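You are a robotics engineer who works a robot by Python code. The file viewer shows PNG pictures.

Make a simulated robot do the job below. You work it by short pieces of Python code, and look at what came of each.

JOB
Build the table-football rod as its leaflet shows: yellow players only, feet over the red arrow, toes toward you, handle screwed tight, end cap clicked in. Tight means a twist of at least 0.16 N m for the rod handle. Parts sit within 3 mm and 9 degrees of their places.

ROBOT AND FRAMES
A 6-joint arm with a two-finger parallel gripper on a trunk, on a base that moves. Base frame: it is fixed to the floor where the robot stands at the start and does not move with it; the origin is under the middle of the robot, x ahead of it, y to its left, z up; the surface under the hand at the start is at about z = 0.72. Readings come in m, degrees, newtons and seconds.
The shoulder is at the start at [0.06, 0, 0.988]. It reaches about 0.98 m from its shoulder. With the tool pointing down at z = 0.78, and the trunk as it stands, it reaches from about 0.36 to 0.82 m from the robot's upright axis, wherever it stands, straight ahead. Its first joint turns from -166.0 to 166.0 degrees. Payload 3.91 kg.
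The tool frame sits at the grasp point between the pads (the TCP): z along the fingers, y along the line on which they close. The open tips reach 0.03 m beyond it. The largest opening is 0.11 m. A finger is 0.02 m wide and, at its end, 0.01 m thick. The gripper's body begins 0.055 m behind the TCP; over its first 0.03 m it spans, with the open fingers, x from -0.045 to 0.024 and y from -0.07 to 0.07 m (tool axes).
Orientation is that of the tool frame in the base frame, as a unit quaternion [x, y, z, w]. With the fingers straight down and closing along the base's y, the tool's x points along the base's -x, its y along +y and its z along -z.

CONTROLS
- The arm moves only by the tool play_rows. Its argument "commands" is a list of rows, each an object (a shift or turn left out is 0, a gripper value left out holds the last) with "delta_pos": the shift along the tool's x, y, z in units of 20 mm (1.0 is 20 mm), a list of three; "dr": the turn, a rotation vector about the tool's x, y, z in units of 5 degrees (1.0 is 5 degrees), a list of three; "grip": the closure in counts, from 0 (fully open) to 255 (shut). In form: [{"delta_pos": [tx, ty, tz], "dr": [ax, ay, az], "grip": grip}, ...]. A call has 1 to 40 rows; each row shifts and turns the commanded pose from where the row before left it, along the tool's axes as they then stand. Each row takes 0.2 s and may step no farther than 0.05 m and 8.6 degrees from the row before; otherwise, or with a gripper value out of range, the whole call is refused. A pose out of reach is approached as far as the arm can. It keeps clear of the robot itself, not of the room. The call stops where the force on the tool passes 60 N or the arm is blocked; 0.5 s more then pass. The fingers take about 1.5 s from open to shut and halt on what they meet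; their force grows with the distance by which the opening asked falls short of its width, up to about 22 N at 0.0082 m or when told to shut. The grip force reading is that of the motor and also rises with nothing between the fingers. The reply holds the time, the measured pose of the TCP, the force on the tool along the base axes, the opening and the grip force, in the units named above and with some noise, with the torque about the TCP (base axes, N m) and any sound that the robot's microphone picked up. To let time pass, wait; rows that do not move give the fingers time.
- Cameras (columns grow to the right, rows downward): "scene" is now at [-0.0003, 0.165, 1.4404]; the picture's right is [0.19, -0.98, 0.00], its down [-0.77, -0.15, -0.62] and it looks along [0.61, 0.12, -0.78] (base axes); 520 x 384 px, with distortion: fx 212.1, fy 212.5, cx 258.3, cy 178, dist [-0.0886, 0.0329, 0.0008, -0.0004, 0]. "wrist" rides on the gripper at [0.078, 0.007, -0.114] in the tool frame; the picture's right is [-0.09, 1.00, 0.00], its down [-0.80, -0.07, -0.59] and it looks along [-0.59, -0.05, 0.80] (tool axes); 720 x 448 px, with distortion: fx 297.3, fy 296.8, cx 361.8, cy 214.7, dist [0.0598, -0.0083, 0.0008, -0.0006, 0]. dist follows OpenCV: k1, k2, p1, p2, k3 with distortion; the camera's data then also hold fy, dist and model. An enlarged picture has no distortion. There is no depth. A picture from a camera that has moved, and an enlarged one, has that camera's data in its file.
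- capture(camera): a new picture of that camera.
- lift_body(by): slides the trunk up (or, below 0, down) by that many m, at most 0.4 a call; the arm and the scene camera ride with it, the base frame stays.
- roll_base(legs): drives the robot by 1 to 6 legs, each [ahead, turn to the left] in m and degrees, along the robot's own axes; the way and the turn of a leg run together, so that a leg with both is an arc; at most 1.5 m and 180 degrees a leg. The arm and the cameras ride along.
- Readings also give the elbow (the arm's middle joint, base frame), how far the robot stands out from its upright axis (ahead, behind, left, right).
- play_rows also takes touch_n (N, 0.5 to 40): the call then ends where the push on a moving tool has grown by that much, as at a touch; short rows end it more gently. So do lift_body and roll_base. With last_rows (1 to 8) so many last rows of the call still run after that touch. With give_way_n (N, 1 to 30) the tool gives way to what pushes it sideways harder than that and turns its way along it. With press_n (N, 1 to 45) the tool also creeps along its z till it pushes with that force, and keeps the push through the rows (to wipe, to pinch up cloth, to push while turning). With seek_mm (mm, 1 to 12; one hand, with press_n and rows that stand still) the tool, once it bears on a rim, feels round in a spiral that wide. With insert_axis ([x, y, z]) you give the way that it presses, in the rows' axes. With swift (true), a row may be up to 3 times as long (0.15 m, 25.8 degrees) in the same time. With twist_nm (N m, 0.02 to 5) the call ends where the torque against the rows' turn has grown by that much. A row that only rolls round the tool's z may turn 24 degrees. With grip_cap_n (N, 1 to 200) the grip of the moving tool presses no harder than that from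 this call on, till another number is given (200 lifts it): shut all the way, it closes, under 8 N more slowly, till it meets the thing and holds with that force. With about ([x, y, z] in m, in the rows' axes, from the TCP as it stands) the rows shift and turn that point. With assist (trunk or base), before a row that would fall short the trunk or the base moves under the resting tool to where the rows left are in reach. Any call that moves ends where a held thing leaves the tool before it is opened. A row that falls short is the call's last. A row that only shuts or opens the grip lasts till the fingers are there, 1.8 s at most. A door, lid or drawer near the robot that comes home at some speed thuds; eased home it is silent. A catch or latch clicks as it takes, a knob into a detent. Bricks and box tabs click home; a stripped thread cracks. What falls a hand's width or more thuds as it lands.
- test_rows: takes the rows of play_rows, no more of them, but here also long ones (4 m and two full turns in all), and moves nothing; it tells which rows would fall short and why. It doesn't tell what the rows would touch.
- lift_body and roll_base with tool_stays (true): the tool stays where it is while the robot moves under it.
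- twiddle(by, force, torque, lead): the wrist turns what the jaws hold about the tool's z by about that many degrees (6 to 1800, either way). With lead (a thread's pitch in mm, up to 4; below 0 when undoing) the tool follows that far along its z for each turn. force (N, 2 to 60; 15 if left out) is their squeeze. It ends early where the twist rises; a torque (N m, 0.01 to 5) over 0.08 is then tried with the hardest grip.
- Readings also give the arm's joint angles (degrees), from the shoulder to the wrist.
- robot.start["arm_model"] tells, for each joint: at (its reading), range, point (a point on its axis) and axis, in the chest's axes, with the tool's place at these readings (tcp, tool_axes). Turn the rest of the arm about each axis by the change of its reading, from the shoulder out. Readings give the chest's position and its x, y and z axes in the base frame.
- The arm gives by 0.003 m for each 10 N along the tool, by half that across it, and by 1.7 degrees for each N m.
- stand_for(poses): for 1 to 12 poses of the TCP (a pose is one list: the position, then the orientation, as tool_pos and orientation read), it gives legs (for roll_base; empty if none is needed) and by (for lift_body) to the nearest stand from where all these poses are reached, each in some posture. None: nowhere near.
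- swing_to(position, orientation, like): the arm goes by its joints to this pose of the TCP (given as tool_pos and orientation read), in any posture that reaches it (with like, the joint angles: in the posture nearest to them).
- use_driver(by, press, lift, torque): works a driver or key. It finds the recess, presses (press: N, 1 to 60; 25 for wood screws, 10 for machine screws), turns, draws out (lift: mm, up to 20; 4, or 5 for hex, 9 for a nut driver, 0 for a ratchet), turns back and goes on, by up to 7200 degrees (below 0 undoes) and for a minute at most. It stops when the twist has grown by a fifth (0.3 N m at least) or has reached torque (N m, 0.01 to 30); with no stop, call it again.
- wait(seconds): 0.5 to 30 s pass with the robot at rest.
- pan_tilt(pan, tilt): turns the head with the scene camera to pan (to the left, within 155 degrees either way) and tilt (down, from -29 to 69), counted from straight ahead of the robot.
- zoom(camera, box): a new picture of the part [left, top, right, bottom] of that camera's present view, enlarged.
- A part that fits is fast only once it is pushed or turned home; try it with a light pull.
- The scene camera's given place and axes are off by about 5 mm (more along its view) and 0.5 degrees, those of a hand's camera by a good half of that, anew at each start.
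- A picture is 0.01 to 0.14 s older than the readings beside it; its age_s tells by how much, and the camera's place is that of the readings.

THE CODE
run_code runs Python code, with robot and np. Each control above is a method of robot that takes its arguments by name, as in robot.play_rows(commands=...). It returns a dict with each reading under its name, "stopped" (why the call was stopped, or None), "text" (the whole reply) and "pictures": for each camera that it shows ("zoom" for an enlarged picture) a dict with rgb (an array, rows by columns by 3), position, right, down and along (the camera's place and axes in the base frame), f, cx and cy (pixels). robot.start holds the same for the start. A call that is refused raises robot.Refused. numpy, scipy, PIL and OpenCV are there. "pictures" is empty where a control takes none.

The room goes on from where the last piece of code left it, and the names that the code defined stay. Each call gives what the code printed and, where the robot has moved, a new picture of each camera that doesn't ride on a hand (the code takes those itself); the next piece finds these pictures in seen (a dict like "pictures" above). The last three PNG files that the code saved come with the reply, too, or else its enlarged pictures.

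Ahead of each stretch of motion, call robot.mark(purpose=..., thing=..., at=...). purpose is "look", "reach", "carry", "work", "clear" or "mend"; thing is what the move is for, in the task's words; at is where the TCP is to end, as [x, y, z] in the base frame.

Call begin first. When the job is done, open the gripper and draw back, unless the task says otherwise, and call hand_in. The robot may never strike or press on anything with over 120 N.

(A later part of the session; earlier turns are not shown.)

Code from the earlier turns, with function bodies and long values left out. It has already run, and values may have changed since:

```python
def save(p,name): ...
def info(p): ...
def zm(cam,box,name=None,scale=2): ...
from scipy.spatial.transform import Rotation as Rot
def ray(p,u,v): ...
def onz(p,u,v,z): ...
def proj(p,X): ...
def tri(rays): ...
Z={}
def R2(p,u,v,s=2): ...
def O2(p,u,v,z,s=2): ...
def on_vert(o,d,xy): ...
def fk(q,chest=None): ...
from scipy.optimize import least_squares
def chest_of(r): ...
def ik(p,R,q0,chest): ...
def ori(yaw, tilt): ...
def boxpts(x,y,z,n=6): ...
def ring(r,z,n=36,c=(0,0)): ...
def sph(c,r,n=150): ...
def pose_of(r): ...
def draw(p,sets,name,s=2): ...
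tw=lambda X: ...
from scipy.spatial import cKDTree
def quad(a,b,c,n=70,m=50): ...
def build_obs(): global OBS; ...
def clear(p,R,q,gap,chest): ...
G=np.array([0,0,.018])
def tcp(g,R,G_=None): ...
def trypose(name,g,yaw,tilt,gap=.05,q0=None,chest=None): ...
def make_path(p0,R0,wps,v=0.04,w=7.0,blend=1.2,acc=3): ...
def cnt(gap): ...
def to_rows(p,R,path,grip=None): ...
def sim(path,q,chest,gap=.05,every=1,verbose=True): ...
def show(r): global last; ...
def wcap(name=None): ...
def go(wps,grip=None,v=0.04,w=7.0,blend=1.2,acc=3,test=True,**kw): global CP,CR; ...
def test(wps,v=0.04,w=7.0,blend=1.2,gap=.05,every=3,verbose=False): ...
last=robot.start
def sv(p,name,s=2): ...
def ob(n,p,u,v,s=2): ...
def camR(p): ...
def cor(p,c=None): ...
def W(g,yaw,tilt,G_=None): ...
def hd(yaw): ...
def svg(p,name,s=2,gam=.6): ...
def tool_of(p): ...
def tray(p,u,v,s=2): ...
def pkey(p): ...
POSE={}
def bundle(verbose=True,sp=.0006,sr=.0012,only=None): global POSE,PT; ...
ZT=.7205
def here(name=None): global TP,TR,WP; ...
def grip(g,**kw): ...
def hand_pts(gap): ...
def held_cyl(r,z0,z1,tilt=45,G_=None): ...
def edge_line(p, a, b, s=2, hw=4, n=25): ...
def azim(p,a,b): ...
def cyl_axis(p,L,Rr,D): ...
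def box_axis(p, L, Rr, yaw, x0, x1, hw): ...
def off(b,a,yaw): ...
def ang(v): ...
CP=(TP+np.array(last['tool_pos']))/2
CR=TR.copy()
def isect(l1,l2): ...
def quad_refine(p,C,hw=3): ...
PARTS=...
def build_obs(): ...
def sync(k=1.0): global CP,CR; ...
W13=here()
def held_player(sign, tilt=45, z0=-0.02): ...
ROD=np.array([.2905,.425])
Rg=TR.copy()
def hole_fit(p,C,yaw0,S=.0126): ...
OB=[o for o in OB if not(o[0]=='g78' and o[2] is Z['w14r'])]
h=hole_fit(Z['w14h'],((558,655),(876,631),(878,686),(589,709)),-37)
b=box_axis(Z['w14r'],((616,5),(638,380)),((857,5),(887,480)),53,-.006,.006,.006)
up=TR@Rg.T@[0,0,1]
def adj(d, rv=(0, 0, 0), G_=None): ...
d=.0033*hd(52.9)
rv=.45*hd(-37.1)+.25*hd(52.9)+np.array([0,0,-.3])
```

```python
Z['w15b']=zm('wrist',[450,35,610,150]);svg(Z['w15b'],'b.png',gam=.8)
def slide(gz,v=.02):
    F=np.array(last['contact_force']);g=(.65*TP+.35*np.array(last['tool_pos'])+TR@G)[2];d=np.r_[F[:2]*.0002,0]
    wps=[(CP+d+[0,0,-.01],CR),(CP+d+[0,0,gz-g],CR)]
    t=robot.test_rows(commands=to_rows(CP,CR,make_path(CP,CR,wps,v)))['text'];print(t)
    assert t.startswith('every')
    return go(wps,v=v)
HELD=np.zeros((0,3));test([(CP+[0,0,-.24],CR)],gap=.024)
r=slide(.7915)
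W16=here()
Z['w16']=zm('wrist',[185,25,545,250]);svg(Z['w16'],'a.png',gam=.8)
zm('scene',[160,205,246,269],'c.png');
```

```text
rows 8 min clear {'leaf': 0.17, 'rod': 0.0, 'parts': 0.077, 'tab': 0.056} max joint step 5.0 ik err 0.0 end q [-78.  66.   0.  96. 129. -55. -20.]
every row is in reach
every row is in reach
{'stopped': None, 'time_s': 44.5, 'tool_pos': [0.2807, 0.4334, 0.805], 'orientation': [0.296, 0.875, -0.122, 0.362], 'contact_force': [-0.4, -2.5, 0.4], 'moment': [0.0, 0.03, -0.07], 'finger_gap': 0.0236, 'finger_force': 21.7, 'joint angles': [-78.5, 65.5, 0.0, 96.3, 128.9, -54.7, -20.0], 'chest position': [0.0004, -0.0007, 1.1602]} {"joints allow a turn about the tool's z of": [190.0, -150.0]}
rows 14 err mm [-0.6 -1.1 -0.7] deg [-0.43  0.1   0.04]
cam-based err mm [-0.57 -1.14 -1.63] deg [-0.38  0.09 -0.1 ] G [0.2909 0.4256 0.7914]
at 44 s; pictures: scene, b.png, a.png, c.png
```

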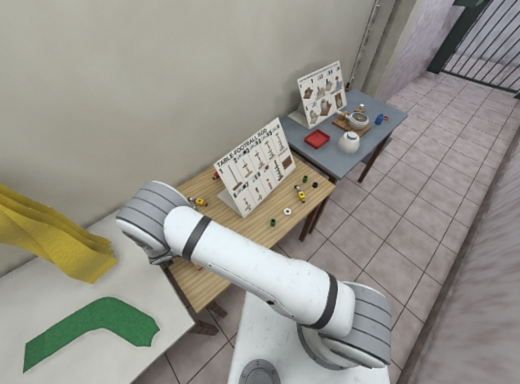

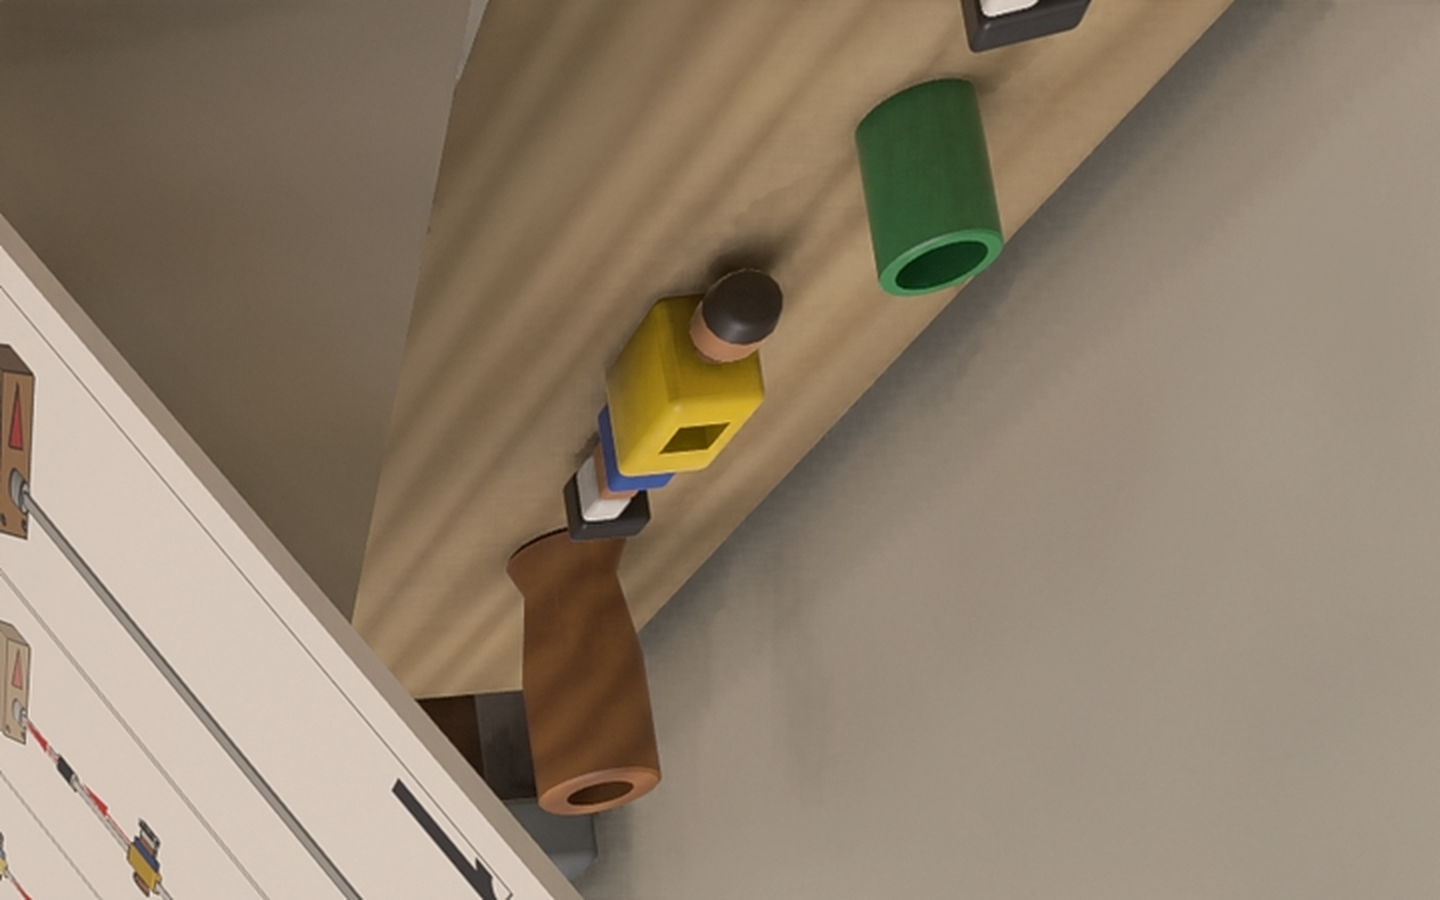

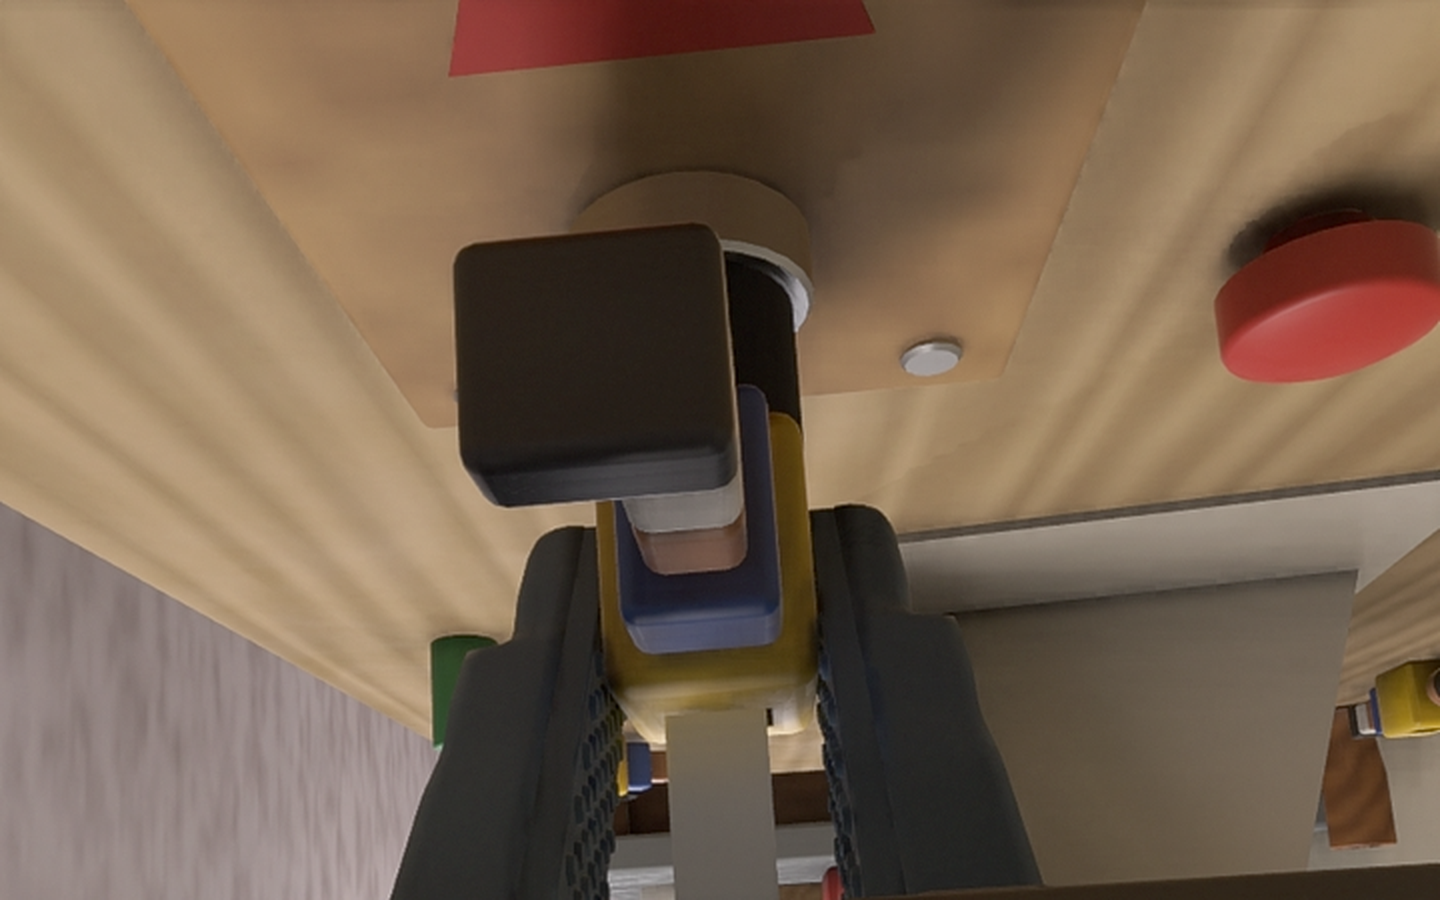

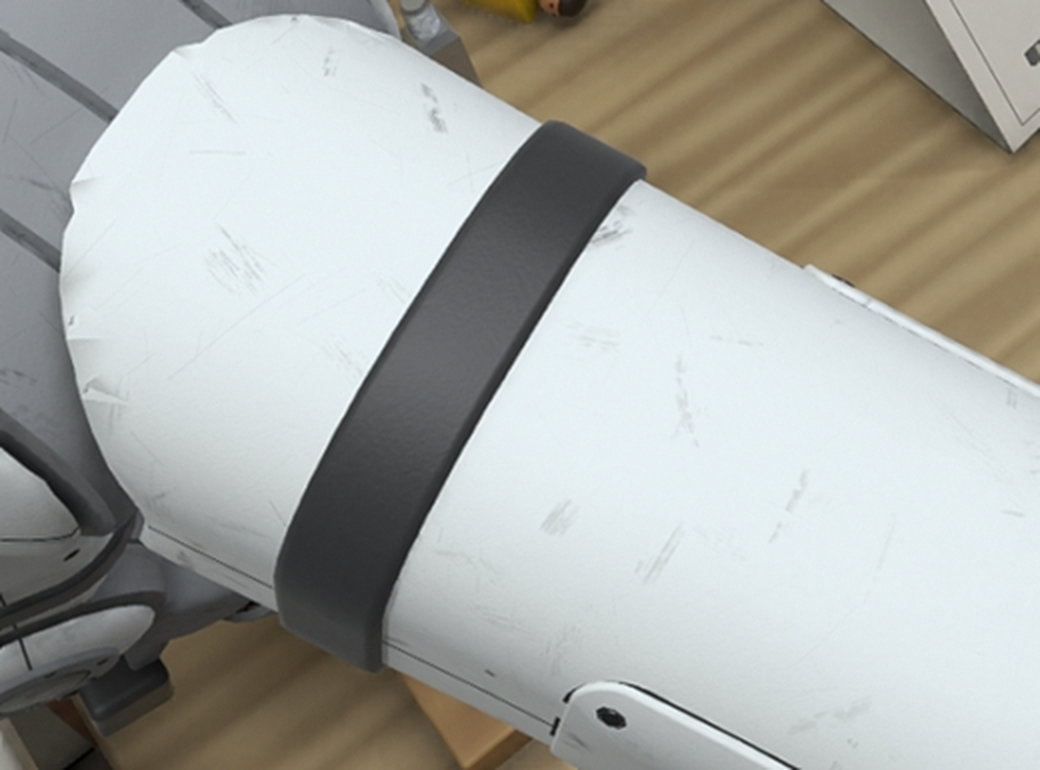

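```python
for k,a_ in dict(g3=(941,264),p4=(695,438),handle=(600,793)).items(): ob(k,Z['w15b'],*a_)
ob('handle',Z['w2_back'],327,801);ob('g1',Z['w15'],448.5,127);ob('wh',Z['w15'],498,215.5)
for k,a_ in dict(a_near=(448,77),a_far=(876,32),sc_far=(931,361)).items(): ob(k,Z['w16'],*a_)
bundle(only=['g3','p4','handle','wh','g1','p2'])
g1p=PARTS.pop('g1');PARTS['g2']=(.7213,.055,.012,.038);PARTS['b2']=(.701,-.001,.014,.02)
STACK=[]
def stack_player(z): STACK.append(boxpts((-.042,.078),(-.016,.016),(z,z+.032),8)@Rot.from_euler('z',142.9,degrees=True).as_matrix().T)
def stack_cyl(r_,z0,z1): STACK.append(np.vstack([ring(r_,z,16) for z in np.linspace(z0,z1,6)]))
stack_player(.77);STACK.append(boxpts((-.046,.106),(-.05,.05),(.73,.74),10)@Rot.from_euler('z',142.9,degrees=True).as_matrix().T)
_bo2=build_obs
def build_obs():
    _bo2();OBS['stack']=(cKDTree(np.vstack(STACK)+np.r_[ROD,0]),0)
    c0=np.array([.3648,.8601,.8]);OBS['ltab']=(cKDTree(quad(c0,c0+.62*hd(232.9),c0+.1*hd(142.9),70,10)),0)
build_obs()
G1=np.array([*PT['g1'][:2],ZT+.024])
wps=[W(np.r_[ROD,.835]-.045*hd(-37.1),-37.1,45),W([.215,.40,.865],-37,45),W([.245,.335,.865],-35,45),W([.35,.255,.845],-25,45),W(G1-.02*hd(5)+[0,0,.06],5,45)]
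test(wps,gap=.055,verbose=True,every=1,v=.035)
```

```text
wrist [-0.0016  0.0001  0.0017 -0.002   0.0014 -0.0015] +- [0.0004 0.0005 0.0005 0.0011 0.0015 0.0012]
scene [-0.0008  0.0003 -0.0006  0.0059  0.0014  0.0046]
rms mm 0.4133388199544763 cost 79.67634267633565 dof 142
g1 [0.4441 0.1844 0.7556] +- [0.7 0.6 1.1] ['s0.2', 'w0.1', 'w0.3', 'w0.1']
g3 [0.7853 0.4738 0.7569] +- [1.7 0.8 1.4] ['w0.3', 'w0.4', 'w0.1']
handle [0.9444 0.3548 0.7994] +- [2.6 1.1 1.6] ['w0.5', 'w0.5']
p2 [0.6125 0.0686 0.7521] +- [1.4 1.  1.7] ['s0.6', 's0.2', 'w0.1', 'w0.3']
p4 [0.8361 0.413  0.752 ] +- [1.9 0.9 1.4] ['w0.6', 'w1.3', 'w0.6']
wh [0.5177 0.1255 0.7322] +- [0.8 0.7 1.1] ['s0.5', 's0.4', 's0.3', 'w0.0', 'w0.1', 'w0.2', 'w0.3']
0 [0.274 0.439 0.814] [-79.  65.   0.  96. 130. -55. -21.] 0.0 {'leaf': 0.177, 'rod': 0.017, 'parts': 0.077, 'stack': 0.01, 'ltab': 0.027, 'tab': 0.065}
1 [0.26  0.448 0.829] [-81.  63.   0.  96. 132. -57. -22.] 0.0 {'leaf': 0.193, 'rod': 0.021, 'parts': 0.097, 'stack': 0.012, 'ltab': 0.034, 'tab': 0.08}
2 [0.24  0.448 0.85 ] [-83.  61.   0.  98. 134. -58. -22.] 0.0 {'leaf': 0.212, 'rod': 0.022, 'parts': 0.125, 'stack': 0.02, 'ltab': 0.052, 'tab': 0.101}
3 [0.221 0.428 0.865] [-85.  57.   0. 103. 135. -57. -20.] 0.0 {'leaf': 0.223, 'rod': 0.02, 'parts': 0.152, 'stack': 0.035, 'ltab': 0.068, 'tab': 0.117}
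4 [0.213 0.401 0.875] [-86.  54.   0. 109. 134. -55. -17.] 0.0 {'leaf': 0.226, 'rod': 0.025, 'parts': 0.17, 'stack': 0.047, 'ltab': 0.078, 'tab': 0.127}
5 [0.222 0.37  0.878] [-84.  52.   0. 115. 129. -52. -14.] 0.0 {'leaf': 0.213, 'rod': 0.03, 'parts': 0.176, 'stack': 0.056, 'ltab': 0.084, 'tab': 0.129}
6 [0.24  0.342 0.876] [-82.  51.   0. 120. 123. -49. -10.] 0.0 {'leaf': 0.195, 'rod': 0.029, 'parts': 0.178, 'stack': 0.062, 'ltab': 0.096, 'tab': 0.127}
7 [0.265 0.318 0.872] [-78.  51.   0. 124. 115. -47.  -6.] 0.0 {'leaf': 0.172, 'rod': 0.035, 'parts': 0.178, 'stack': 0.062, 'ltab': 0.114, 'tab': 0.123}
8 [0.292 0.297 0.867] [-74.  51.   0. 127. 105. -45.  -2.] 0.0 {'leaf': 0.15, 'rod': 0.042, 'parts': 0.179, 'stack': 0.073, 'ltab': 0.137, 'tab': 0.118}
9 [0.319 0.276 0.861] [-69.  52.   0. 130.  94. -45.   2.] 0.0 {'leaf': 0.133, 'rod': 0.052, 'parts': 0.186, 'stack': 0.086, 'ltab': 0.164, 'tab': 0.112}
10 [0.342 0.255 0.854] [-65.  53.   0. 132.  82. -46.   8.] 0.0 {'leaf': 0.122, 'rod': 0.066, 'parts': 0.195, 'stack': 0.092, 'ltab': 0.191, 'tab': 0.106}
11 [0.36  0.237 0.846] [-60.  55.   0. 135.  67. -48.  13.] 0.0 {'leaf': 0.116, 'rod': 0.081, 'parts': 0.168, 'stack': 0.102, 'ltab': 0.217, 'tab': 0.097}
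12 [0.377 0.218 0.836] [-54.  57.   0. 138.  52. -53.  16.] 0.0 {'leaf': 0.114, 'rod': 0.099, 'parts': 0.141, 'stack': 0.116, 'ltab': 0.244, 'tab': 0.087}
13 [0.394 0.2   0.827] [-47.  59.   0. 140.  39. -58.  17.] 0.0 {'leaf': 0.116, 'rod': 0.124, 'parts': 0.115, 'stack': 0.136, 'ltab': 0.275, 'tab': 0.078}
14 [0.406 0.188 0.82 ] [-42.  60.   0. 140.  31. -62.  15.] 0.0 {'leaf': 0.117, 'rod': 0.145, 'parts': 0.098, 'stack': 0.151, 'ltab': 0.297, 'tab': 0.072}
15 [0.411 0.182 0.817] [-39.  61.   0. 140.  26. -64.  13.] 0.0 {'leaf': 0.118, 'rod': 0.157, 'parts': 0.09, 'stack': 0.159, 'ltab': 0.309, 'tab': 0.068}
rows 16 min clear {'leaf': 0.114, 'rod': 0.017, 'parts': 0.077, 'stack': 0.01, 'ltab': 0.027, 'tab': 0.065} max joint step 14.9 ik err 0.0 end q [-39.  61.   0. 140.  26. -64.  13.]
every row is in reach
at 44 s; pictures: scene
```

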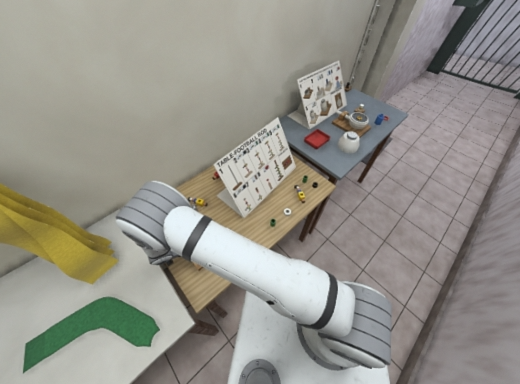

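```python
robot.mark(purpose='clear',thing='first yellow player',at=wps[0][0].tolist())
grip(cnt(.052));here();sync(.8)
robot.mark(purpose='reach',thing='first green spacer',at=W(G1,5,45)[0].tolist())
r=go(wps,v=.033)
W17=here()
Z['w17']=zm('wrist',[135,15,495,240]);svg(Z['w17'],'a.png',gam=.8)
zm('scene',[160,205,246,269],'c.png');
```

```text
{'stopped': None, 'time_s': 45.2, 'tool_pos': [0.2797, 0.4347, 0.8043], 'orientation': [0.296, 0.875, -0.122, 0.362], 'contact_force': [-0.2, -0.4, -1.0], 'moment': [0.03, 0.03, 0.03], 'finger_gap': 0.0515, 'finger_force': 0.1, 'joint angles': [-78.6, 65.6, 0.0, 96.1, 129.0, -54.8, -20.1], 'chest position': [-0.0004, -0.0002, 1.1584]} {'mean force': [-0.02, -0.62, 0.24], "joints allow a turn about the tool's z of": [190.0, -150.0]}
cam-based err mm [-1.87  0.38 -1.42] deg [-0.36  0.07 -0.04] G [0.2896 0.4272 0.7916]
{'stopped': None, 'time_s': 49.2, 'tool_pos': [0.4142, 0.1802, 0.8178], 'orientation': [-0.042, 0.923, 0.017, 0.382], 'contact_force': [0.6, -0.5, -0.8], 'moment': [0.02, 0.04, 0.02], 'finger_gap': 0.0515, 'finger_force': 0.0, 'joint angles': [-38.6, 60.8, 0.0, 140.6, 25.8, -63.7, 13.0], 'chest position': [-0.0001, -0.0004, 1.1584]} {"joints allow a turn about the tool's z of": [160.0, -180.0]}
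rows 17 err mm [ 2.7 -1.4  0.6] deg [-0.04  0.03  0.19]
cam-based err mm [ 3.72 -1.5  -0.32] deg [-0.01 -0.11  0.05] G [0.4279 0.1812 0.8042]
at 49 s; pictures: scene, a.png, c.png
```

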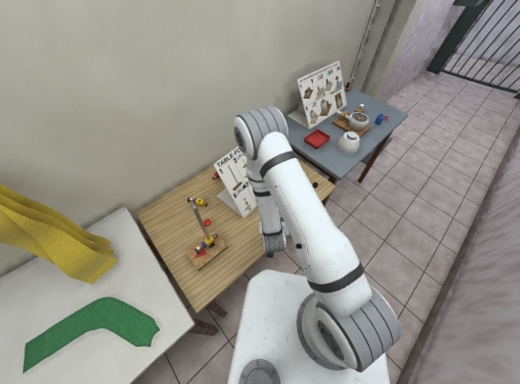

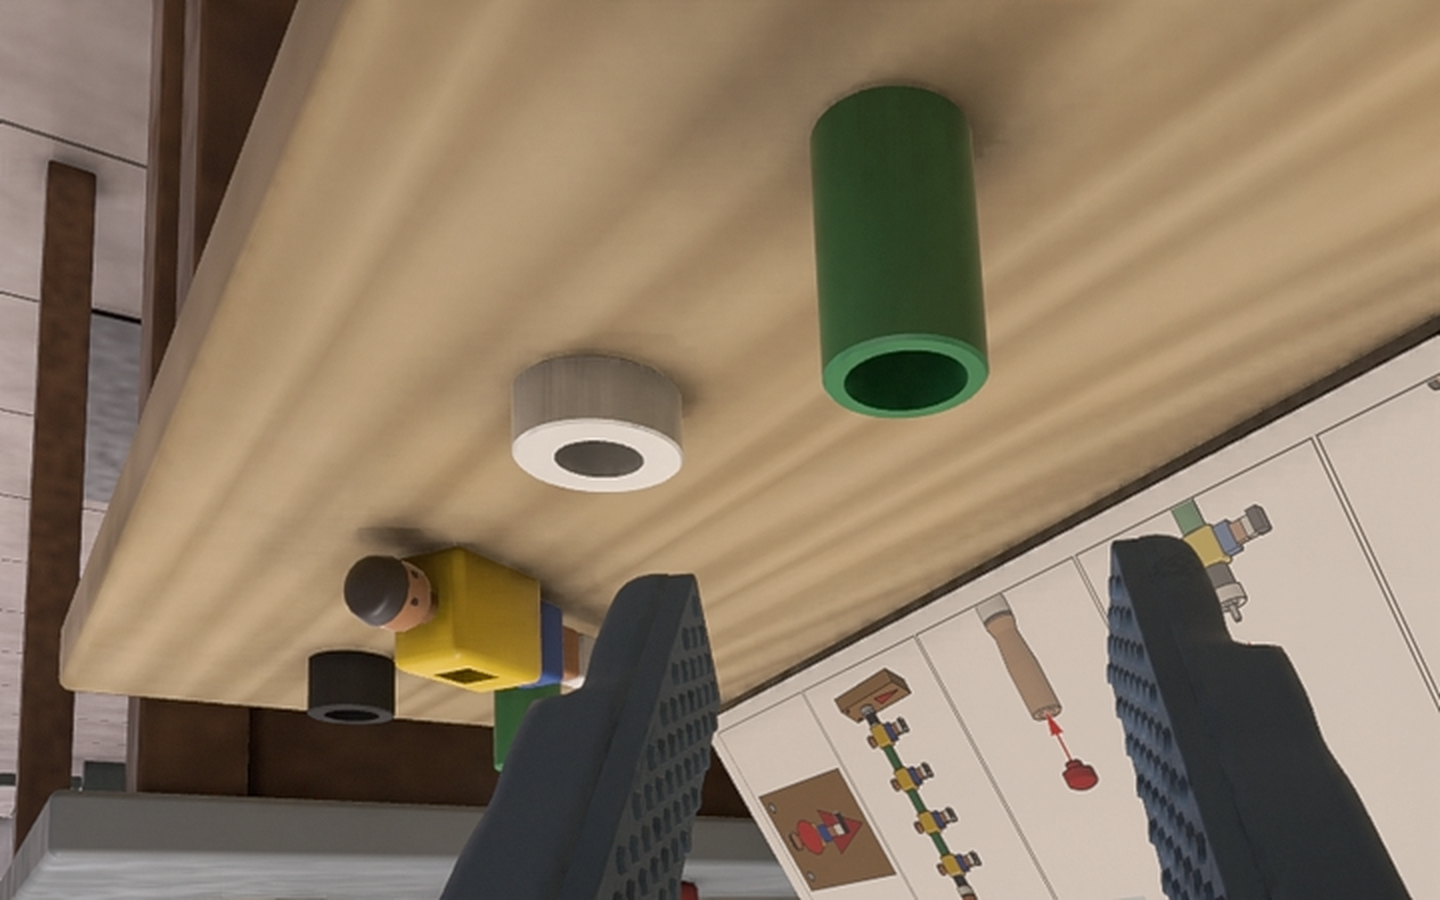

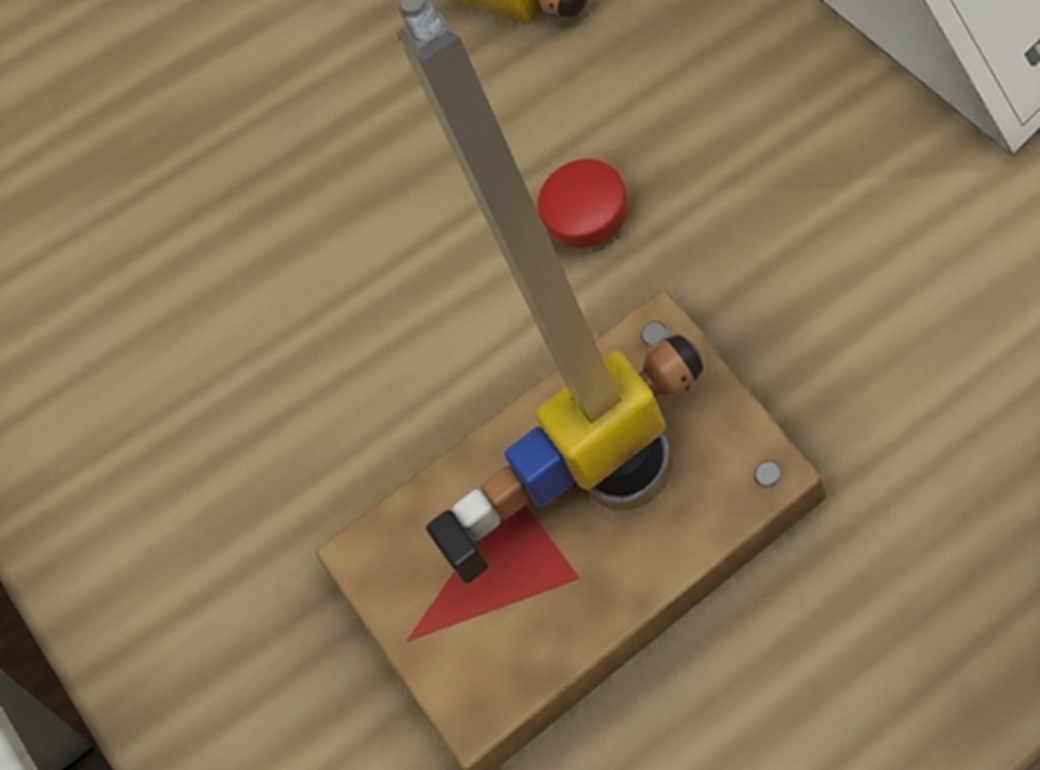

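```python
for k,a_ in dict(g1=(906,380.5),wh=(599.5,459),p2=(466.5,677),b2=(351,715),g67=(1315,437),g78=(1075,557),g89=(916,636)).items(): ob(k,Z['w17'],*a_)
ob('b2',Z['w2_p2'],572,570);ob('b2',Z['s_leaf'],803,510);ob('g2',Z['w2_p2'],741,671);ob('g2',Z['s_leaf'],735,465)
bundle(only=['g1','wh','p2','b2','g2'])
a=cyl_axis(Z['w17'],((811,145),(822,360)),((972,130),(988,345)),.024)
G1=np.array([*PT['g1'][:2],ZT+.024])
sync(.8)
wps=[W(G1-.003*hd(5)+[0,0,.025],5,45),W(G1,5,45)];test(wps)
r=go(wps,v=.02)
W18=here()
Z['w18']=zm('wrist',[235,85,495,247]);svg(Z['w18'],'a.png',gam=.8)
```

```text
wrist [-0.0017  0.      0.0017 -0.0024  0.0019 -0.0021] +- [0.0003 0.0005 0.0005 0.001  0.0014 0.0011]
scene [-0.0013  0.0002 -0.0005  0.0059  0.0018  0.0038]
rms mm 0.4056261901579744 cost 86.2004449910698 dof 158
b2 [ 0.7025 -0.0001  0.7389] +- [1.3 1.1 1.1] ['w0.2', 'w0.2', 's0.7']
g1 [0.4437 0.1847 0.757 ] +- [0.6 0.4 0.8] ['s0.1', 'w0.1', 'w0.6', 'w0.3', 'w0.1']
g2 [0.7227 0.056  0.7571] +- [2.  1.4 2.3] ['w0.1', 's0.4']
p2 [0.6132 0.0683 0.7516] +- [0.9 0.7 0.9] ['s0.4', 's0.5', 'w0.2', 'w0.5', 'w0.1']
wh [0.5175 0.1258 0.7331] +- [0.7 0.6 0.8] ['s0.3', 's0.4', 's0.3', 'w0.0', 'w0.1', 'w0.2', 'w0.2', 'w0.1']
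cyl [0.4458 0.1845] dist 0.1652 az 3.735 edge lean -0.12 0.54
rows 4 min clear {'leaf': 0.083, 'rod': 0.149, 'parts': 0.043, 'stack': 0.144, 'ltab': 0.308, 'tab': 0.008} max joint step 3.1 ik err 0.0 end q [-37.  70.   0. 132.  25. -65.  13.]
every row is in reach
{'stopped': None, 'time_s': 50.9, 'tool_pos': [0.4308, 0.1845, 0.7569], 'orientation': [-0.041, 0.923, 0.017, 0.383], 'contact_force': [0.4, 1.0, 0.7], 'moment': [0.03, -0.02, 0.0], 'finger_gap': 0.0515, 'finger_force': 0.0, 'joint angles': [-37.2, 70.3, 0.0, 132.2, 24.5, -64.9, 13.0], 'chest position': [-0.0003, -0.0005, 1.1584]} {"joints allow a turn about the tool's z of": [160.0, -180.0]}
rows 6 err mm [-0.2  0.9 -0.3] deg [ 0.   -0.07  0.09]
cam-based err mm [-0.77 -0.14 -0.85] deg [ 0.05 -0.13  0.02] G [0.4429 0.1846 0.7437]
at 51 s; pictures: scene, a.png
```

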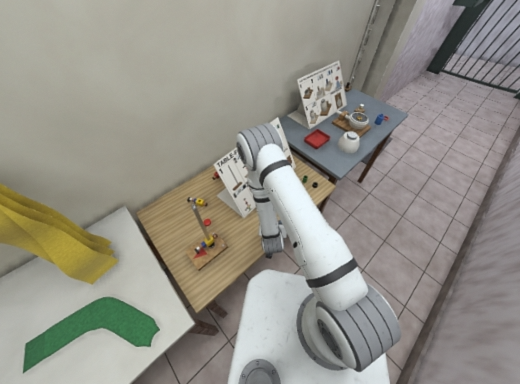

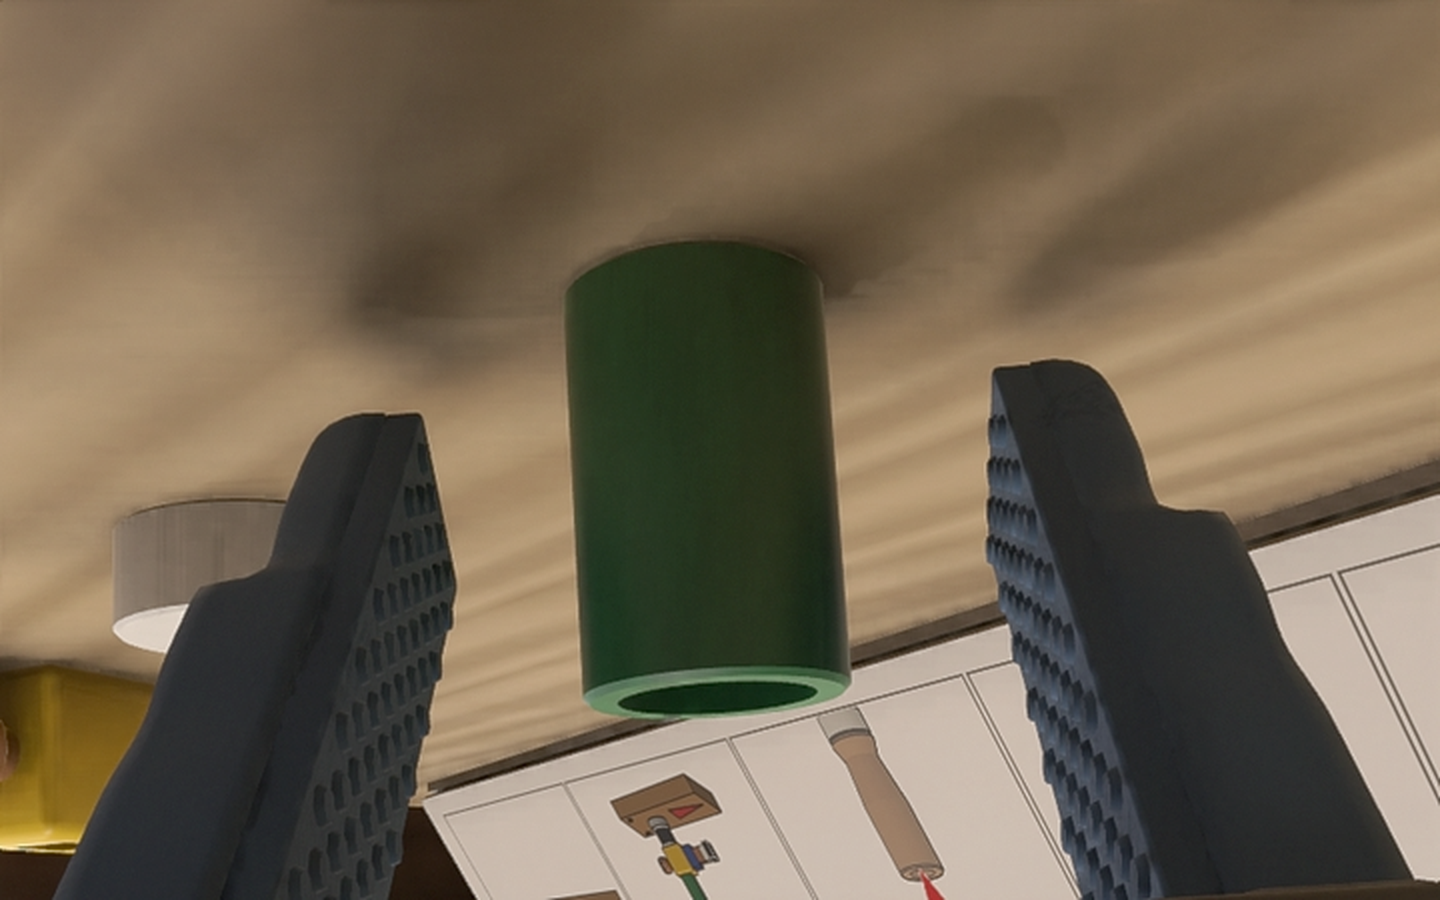

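```python
print(cyl_axis(Z['w18'],((566,310),(583,680)),((823,295),(850,660)),.024),PT['g1'])
grip(255);here();Rg=TR.copy();gz0=(TP+TR@G)[2]-ZT;print(gz0)
HELD=held_cyl(.012,-.024,.012)
sync(.5)
wps=[W(G1+[0,0,.07],5,45),W([.41,.29,.99],30,45),W([.34,.385,1.12],50,45),W([*ROD,1.113],60,45),W([*ROD,1.096],60,45)]
def gotest(wps,gap,v=.035,w=7.0,minc=None,**kw):
    path=make_path(CP,CR,wps,v,w)
    sim(path,np.array(last['joint angles']),chest_of(last),gap,1,False)
    t=robot.test_rows(commands=to_rows(CP,CR,path))['text'];print(t)
    assert t.startswith('every')
    q=np.array(last['joint angles']);ch=chest_of(last)
    for p,R in path[2:-3]:
        q,_=ik(p,R,q,ch);c=clear(p,R,q,gap,ch);assert min(c.values())>(.012 if minc is None else minc),(p,c)
    return go(wps,v=v,w=w,**kw)
robot.mark(purpose='carry',thing='first green spacer',at=W([*ROD,.826],60,45)[0].tolist())
r=gotest(wps,.024)
W19=here()
Z['w19']=zm('wrist',[265,55,465,180]);svg(Z['w19'],'a.png',gam=.8)
```

```text
cyl [0.443  0.1841] dist 0.1473 az 2.741 edge lean -0.13 -0.03
[0.443  0.1841] [0.4437 0.1847 0.757 ]
{'stopped': None, 'time_s': 51.8, 'tool_pos': [0.4312, 0.1846, 0.7574], 'orientation': [-0.041, 0.923, 0.017, 0.382], 'contact_force': [0.1, -1.0, 0.3], 'moment': [-0.02, -0.02, 0.01], 'finger_gap': 0.0227, 'finger_force': 21.9, 'joint angles': [-37.2, 70.2, 0.0, 132.2, 24.5, -64.8, 12.9], 'chest position': [-0.0002, -0.0003, 1.1584]} {'mean force': [-0.13, -0.37, -0.01], "joints allow a turn about the tool's z of": [160.0, -180.0]}
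cam-based err mm [-0.37  0.05 -0.38] deg [ 0.04 -0.12  0.01] G [0.4433 0.1847 0.7441]
0.023646364797625052
rows 18 min clear {'leaf': 0.096, 'rod': 0.004, 'parts': 0.054, 'stack': 0.148, 'ltab': 0.311, 'tab': 0.011} max joint step 7.6 ik err 0.0 end q [-62.   9.   0. 139.   7. -13.  -5.]
every row is in reach
{'stopped': None, 'time_s': 55.9, 'tool_pos': [0.2837, 0.4154, 1.1092], 'orientation': [-0.464, 0.799, 0.193, 0.331], 'contact_force': [0.2, 0.2, 0.6], 'moment': [-0.02, 0.02, -0.01], 'finger_gap': 0.0227, 'finger_force': 21.5, 'joint angles': [-62.2, 8.7, 0.0, 139.5, 5.9, -13.3, -4.2], 'chest position': [-0.0003, -0.0005, 1.1584]} {"joints allow a turn about the tool's z of": [180.0, -170.0]}
rows 18 err mm [-0.4  1.4  0.5] deg [0.08 0.04 0.32]
cam-based err mm [-0.65  1.43 -0.67] deg [0.18 0.04 0.22] G [0.2898 0.4265 1.0954]
at 56 s; pictures: scene, a.png
```

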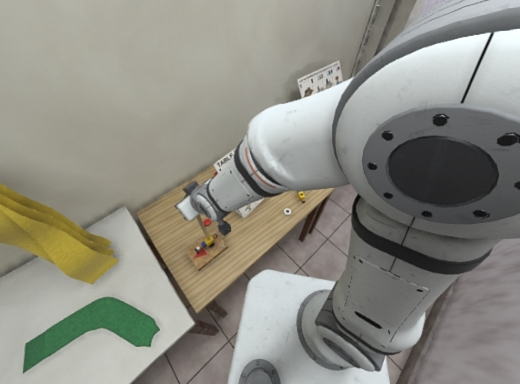

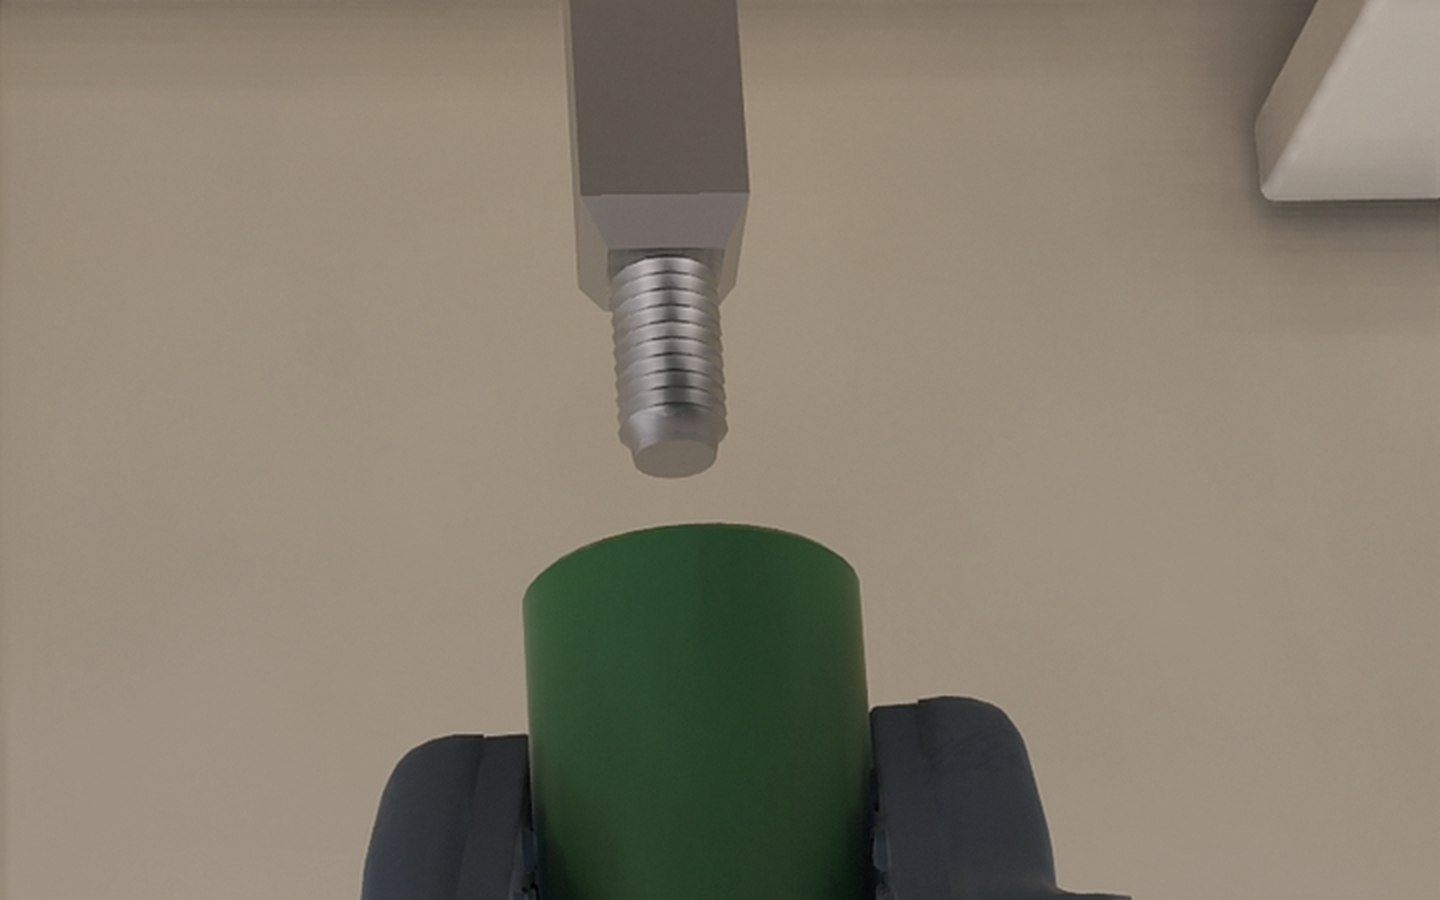

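```python
a=cyl_axis(Z['w19'],((523,612),(528,728)),((860,590),(868,700)),.024)
b=box_axis(Z['w19'],((563,10),(578,270)),((737,10),(749,185)),52.9,-.006,.006,.006)
s_=O2(cor(Z['w19']),675,459,1.0616);print(s_)
d=off(b,a,60);d1=off(s_[:2],a,60);d2=off(ROD+[.0001,.0005],a,60)
def lean(yaw):
    up=TR@Rg.T@[0,0,1];print('part lean fwd,left deg',np.degrees(up@hd(yaw)).round(2),np.degrees(up@hd(yaw+90)).round(2),'tool yaw',ang(TR[:,1])-90);return np.degrees(np.cross(up,[0,0,1]))
rv=lean(60)
```

```text
cyl [0.2894 0.426 ] dist 0.1466 az 58.178 edge lean -0.05 -0.1
box [0.2904 0.427 ] dist 0.1479 az 58.022 edge lean -1.05 -0.11
[0.2896 0.4255 1.0616]
offset fwd 1.35 left -0.45 mm
offset fwd -0.29 left -0.44 mm
offset fwd 0.16 left -1.32 mm
part lean fwd,left deg -0.01 -0.09 tool yaw 60.22420942645681
at 56 s; pictures: none, as the robot has not moved
```

```python
def thread(d,rv,depth,first=.006,tn=14):
    r=go([adj(d+[0,0,-first],rv),adj(d+[0,0,-depth],rv)],v=.005,acc=1,touch_n=tn);here();return r
r=thread(d1,rv,.048)
if not r['stopped']:
    r=slide(.802+gz0+.0015)
W20=here()
Z['w20']=zm('wrist',[185,25,545,250]);svg(Z['w20'],'a.png',gam=.8)
```

```text
{'stopped': None, 'time_s': 58.3, 'tool_pos': [0.2843, 0.4138, 1.0619], 'orientation': [-0.462, 0.799, 0.194, 0.332], 'contact_force': [0.9, 4.9, 1.8], 'moment': [0.12, -0.05, 0.0], 'finger_gap': 0.0227, 'finger_force': 22.2, 'joint angles': [-61.9, 16.1, 0.0, 141.2, 2.8, -22.7, -1.2], 'chest position': [-0.0005, 0.0001, 1.1584]} {"joints allow a turn about the tool's z of": [170.0, -170.0]}
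rows 10 err mm [-0.1  0.3  1.2] deg [0.35 0.12 0.15]
cam-based err mm [ 0.26  0.89 -0.11] deg [0.55 0.08 0.12] G [0.291  0.4256 1.048 ]
every row is in reach
{'stopped': None, 'time_s': 61.5, 'tool_pos': [0.284, 0.414, 0.8397], 'orientation': [-0.462, 0.798, 0.192, 0.335], 'contact_force': [4.7, 1.7, 1.6], 'moment': [0.1, -0.21, -0.03], 'finger_gap': 0.0227, 'finger_force': 21.2, 'joint angles': [-62.4, 55.4, 0.0, 134.5, 2.1, -55.4, 0.3], 'chest position': [0.0001, -0.0001, 1.1584]} {"joints allow a turn about the tool's z of": [170.0, -170.0]}
rows 14 err mm [-0.5 -0.5  0.3] deg [ 0.35 -0.3   0.06]
cam-based err mm [0.69 0.56 0.64] deg [ 0.51 -0.26 -0.06] G [0.2917 0.4262 0.8275]
at 61 s; pictures: scene, a.png
```

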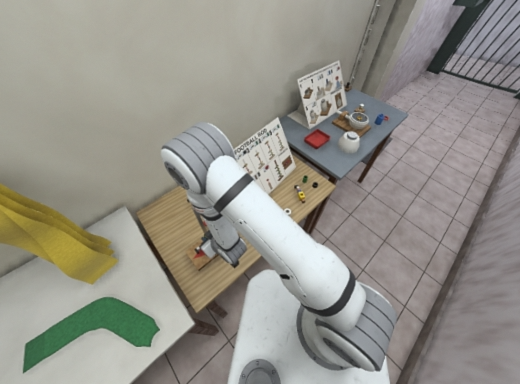

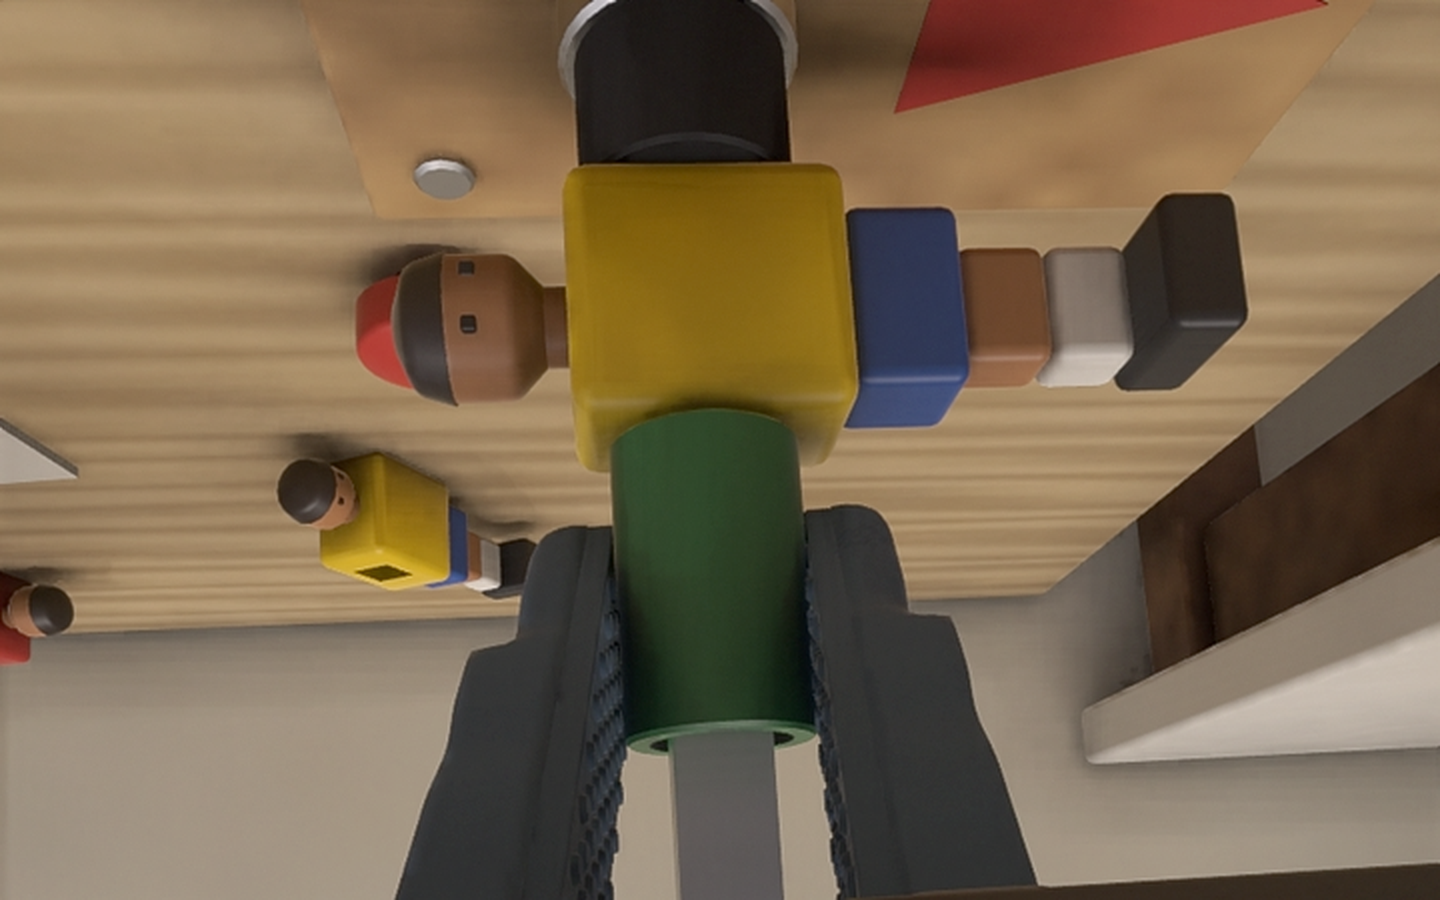

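```python
for k in ('p2','p2h','p2f'): PARTS.pop(k)
stack_cyl(.012,.802,.838);build_obs();HELD=np.zeros((0,3))
c=cor(Z['w_p2']);C,_=quad_refine(Z['w_p2'],((519,638),(552,673),(511,693),(476,656)));q=[O2(c,*x,.752) for x in C];print(ang(q[1]-q[0]),ang(q[2]-q[3]))
P2=np.array([*PT['p2'][:2],ZT+.021])
wps=[W(np.r_[ROD,.86]-.032*hd(70),72,45),W([.345,.35,.87],72,45),W([.46,.21,.85],55,45),W(P2-.02*hd(27)+[0,0,.06],27,45)]
test(wps,gap=.052,verbose=True,every=2,v=.035)
```

```text
23.901942982497474 23.494554945686083
0 [0.283 0.408 0.846] [-61.  54.   0. 136.  -1. -55.  -0.] 0.0 {'leaf': 0.155, 'rod': 0.017, 'parts': 0.112, 'stack': 0.013, 'ltab': 0.169, 'tab': 0.097}
2 [0.288 0.377 0.872] [-53.  50.   0. 141. -15. -55.  -4.] 0.0 {'leaf': 0.151, 'rod': 0.014, 'parts': 0.143, 'stack': 0.021, 'ltab': 0.195, 'tab': 0.123}
4 [0.339 0.337 0.881] [-41.  48.   0. 140. -27. -52.  -5.] 0.0 {'leaf': 0.105, 'rod': 0.046, 'parts': 0.165, 'stack': 0.051, 'ltab': 0.26, 'tab': 0.132}
6 [0.384 0.285 0.875] [-30.  49.   0. 140. -31. -53.  -7.] 0.0 {'leaf': 0.095, 'rod': 0.114, 'parts': 0.183, 'stack': 0.096, 'ltab': 0.326, 'tab': 0.126}
8 [0.427 0.231 0.867] [-20.  51.   0. 139. -34. -52.  -7.] 0.0 {'leaf': 0.115, 'rod': 0.179, 'parts': 0.141, 'stack': 0.156, 'ltab': 0.386, 'tab': 0.118}
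10 [0.471 0.179 0.856] [-12.  52.   0. 135. -35. -51.  -6.] 0.0 {'leaf': 0.125, 'rod': 0.242, 'parts': 0.097, 'stack': 0.222, 'ltab': 0.441, 'tab': 0.107}
12 [0.516 0.129 0.839] [ -5.  55.   0. 131. -33. -50.  -5.] 0.0 {'leaf': 0.13, 'rod': 0.305, 'parts': 0.078, 'stack': 0.284, 'ltab': 0.495, 'tab': 0.09}
14 [0.561 0.079 0.823] [ -0.  58.   0. 125. -30. -47.  -2.] 0.0 {'leaf': 0.136, 'rod': 0.369, 'parts': 0.064, 'stack': 0.334, 'ltab': 0.54, 'tab': 0.074}
16 [0.584 0.053 0.814] [  2.  59.   0. 122. -28. -46.  -1.] 0.0 {'leaf': 0.14, 'rod': 0.396, 'parts': 0.075, 'stack': 0.36, 'ltab': 0.559, 'tab': 0.065}
rows 17 min clear {'leaf': 0.093, 'rod': 0.014, 'parts': 0.064, 'stack': 0.013, 'ltab': 0.169, 'tab': 0.065} max joint step 8.2 ik err 0.0 end q [  2.  59.   0. 122. -28. -46.  -1.]
every row is in reach
at 61 s; pictures: scene
```

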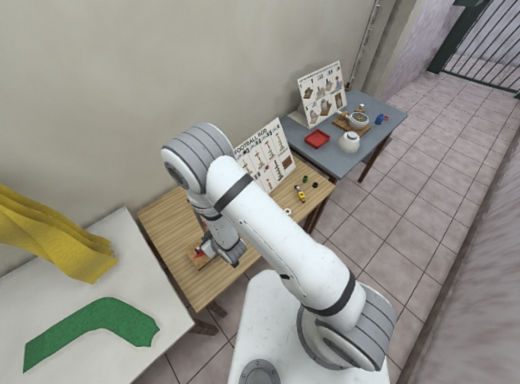

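```python
wps=[W(np.r_[ROD,.86]-.034*hd(70),72,45),W([.345,.35,.87],72,45),W([.46,.21,.85],55,45),W(P2-.02*hd(24)+[0,0,.06],24,45)]
robot.mark(purpose='clear',thing='first green spacer',at=wps[0][0].tolist())
grip(cnt(.052));here();sync(.8)
robot.mark(purpose='reach',thing='second yellow player',at=W(P2,24,45)[0].tolist())
r=gotest(wps,.052,minc=.01)
W21=here()
Z['w21']=zm('wrist',[235,15,495,177]);svg(Z['w21'],'a.png',gam=.8)
```

```text
{'stopped': None, 'time_s': 62.6, 'tool_pos': [0.2839, 0.4138, 0.8398], 'orientation': [-0.463, 0.798, 0.193, 0.335], 'contact_force': [0.6, 0.1, 0.4], 'moment': [-0.02, -0.01, 0.0], 'finger_gap': 0.0518, 'finger_force': 0.1, 'joint angles': [-62.4, 55.4, 0.0, 134.5, 2.1, -55.3, 0.3], 'chest position': [-0.0003, -0.0003, 1.1584]} {'mean force': [0.6, 0.08, -0.03], "joints allow a turn about the tool's z of": [170.0, -170.0]}
cam-based err mm [0.6  0.33 0.62] deg [ 0.45 -0.25 -0.07] G [0.2916 0.4259 0.8274]
rows 17 min clear {'leaf': 0.094, 'rod': 0.015, 'parts': 0.064, 'stack': 0.013, 'ltab': 0.169, 'tab': 0.065} max joint step 8.3 ik err 0.0 end q [  1.  59.   0. 122. -24. -46.  -1.]
every row is in reach
{'stopped': None, 'time_s': 66.4, 'tool_pos': [0.5811, 0.0517, 0.8133], 'orientation': [-0.194, 0.905, 0.078, 0.371], 'contact_force': [0.1, 0.5, -0.1], 'moment': [-0.02, -0.02, 0.01], 'finger_gap': 0.0518, 'finger_force': 0.1, 'joint angles': [0.8, 59.1, 0.0, 122.4, -24.1, -46.0, -1.2], 'chest position': [-0.0001, -0.0003, 1.1584]} {"joints allow a turn about the tool's z of": [170.0, -170.0]}
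rows 17 err mm [-2.2 -3.3 -0.9] deg [-0.33  0.35  0.13]
cam-based err mm [ 0.56 -3.22  0.24] deg [-0.4   0.11  0.05] G [0.5954 0.0569 0.8017]
at 66 s; pictures: scene, a.png
```

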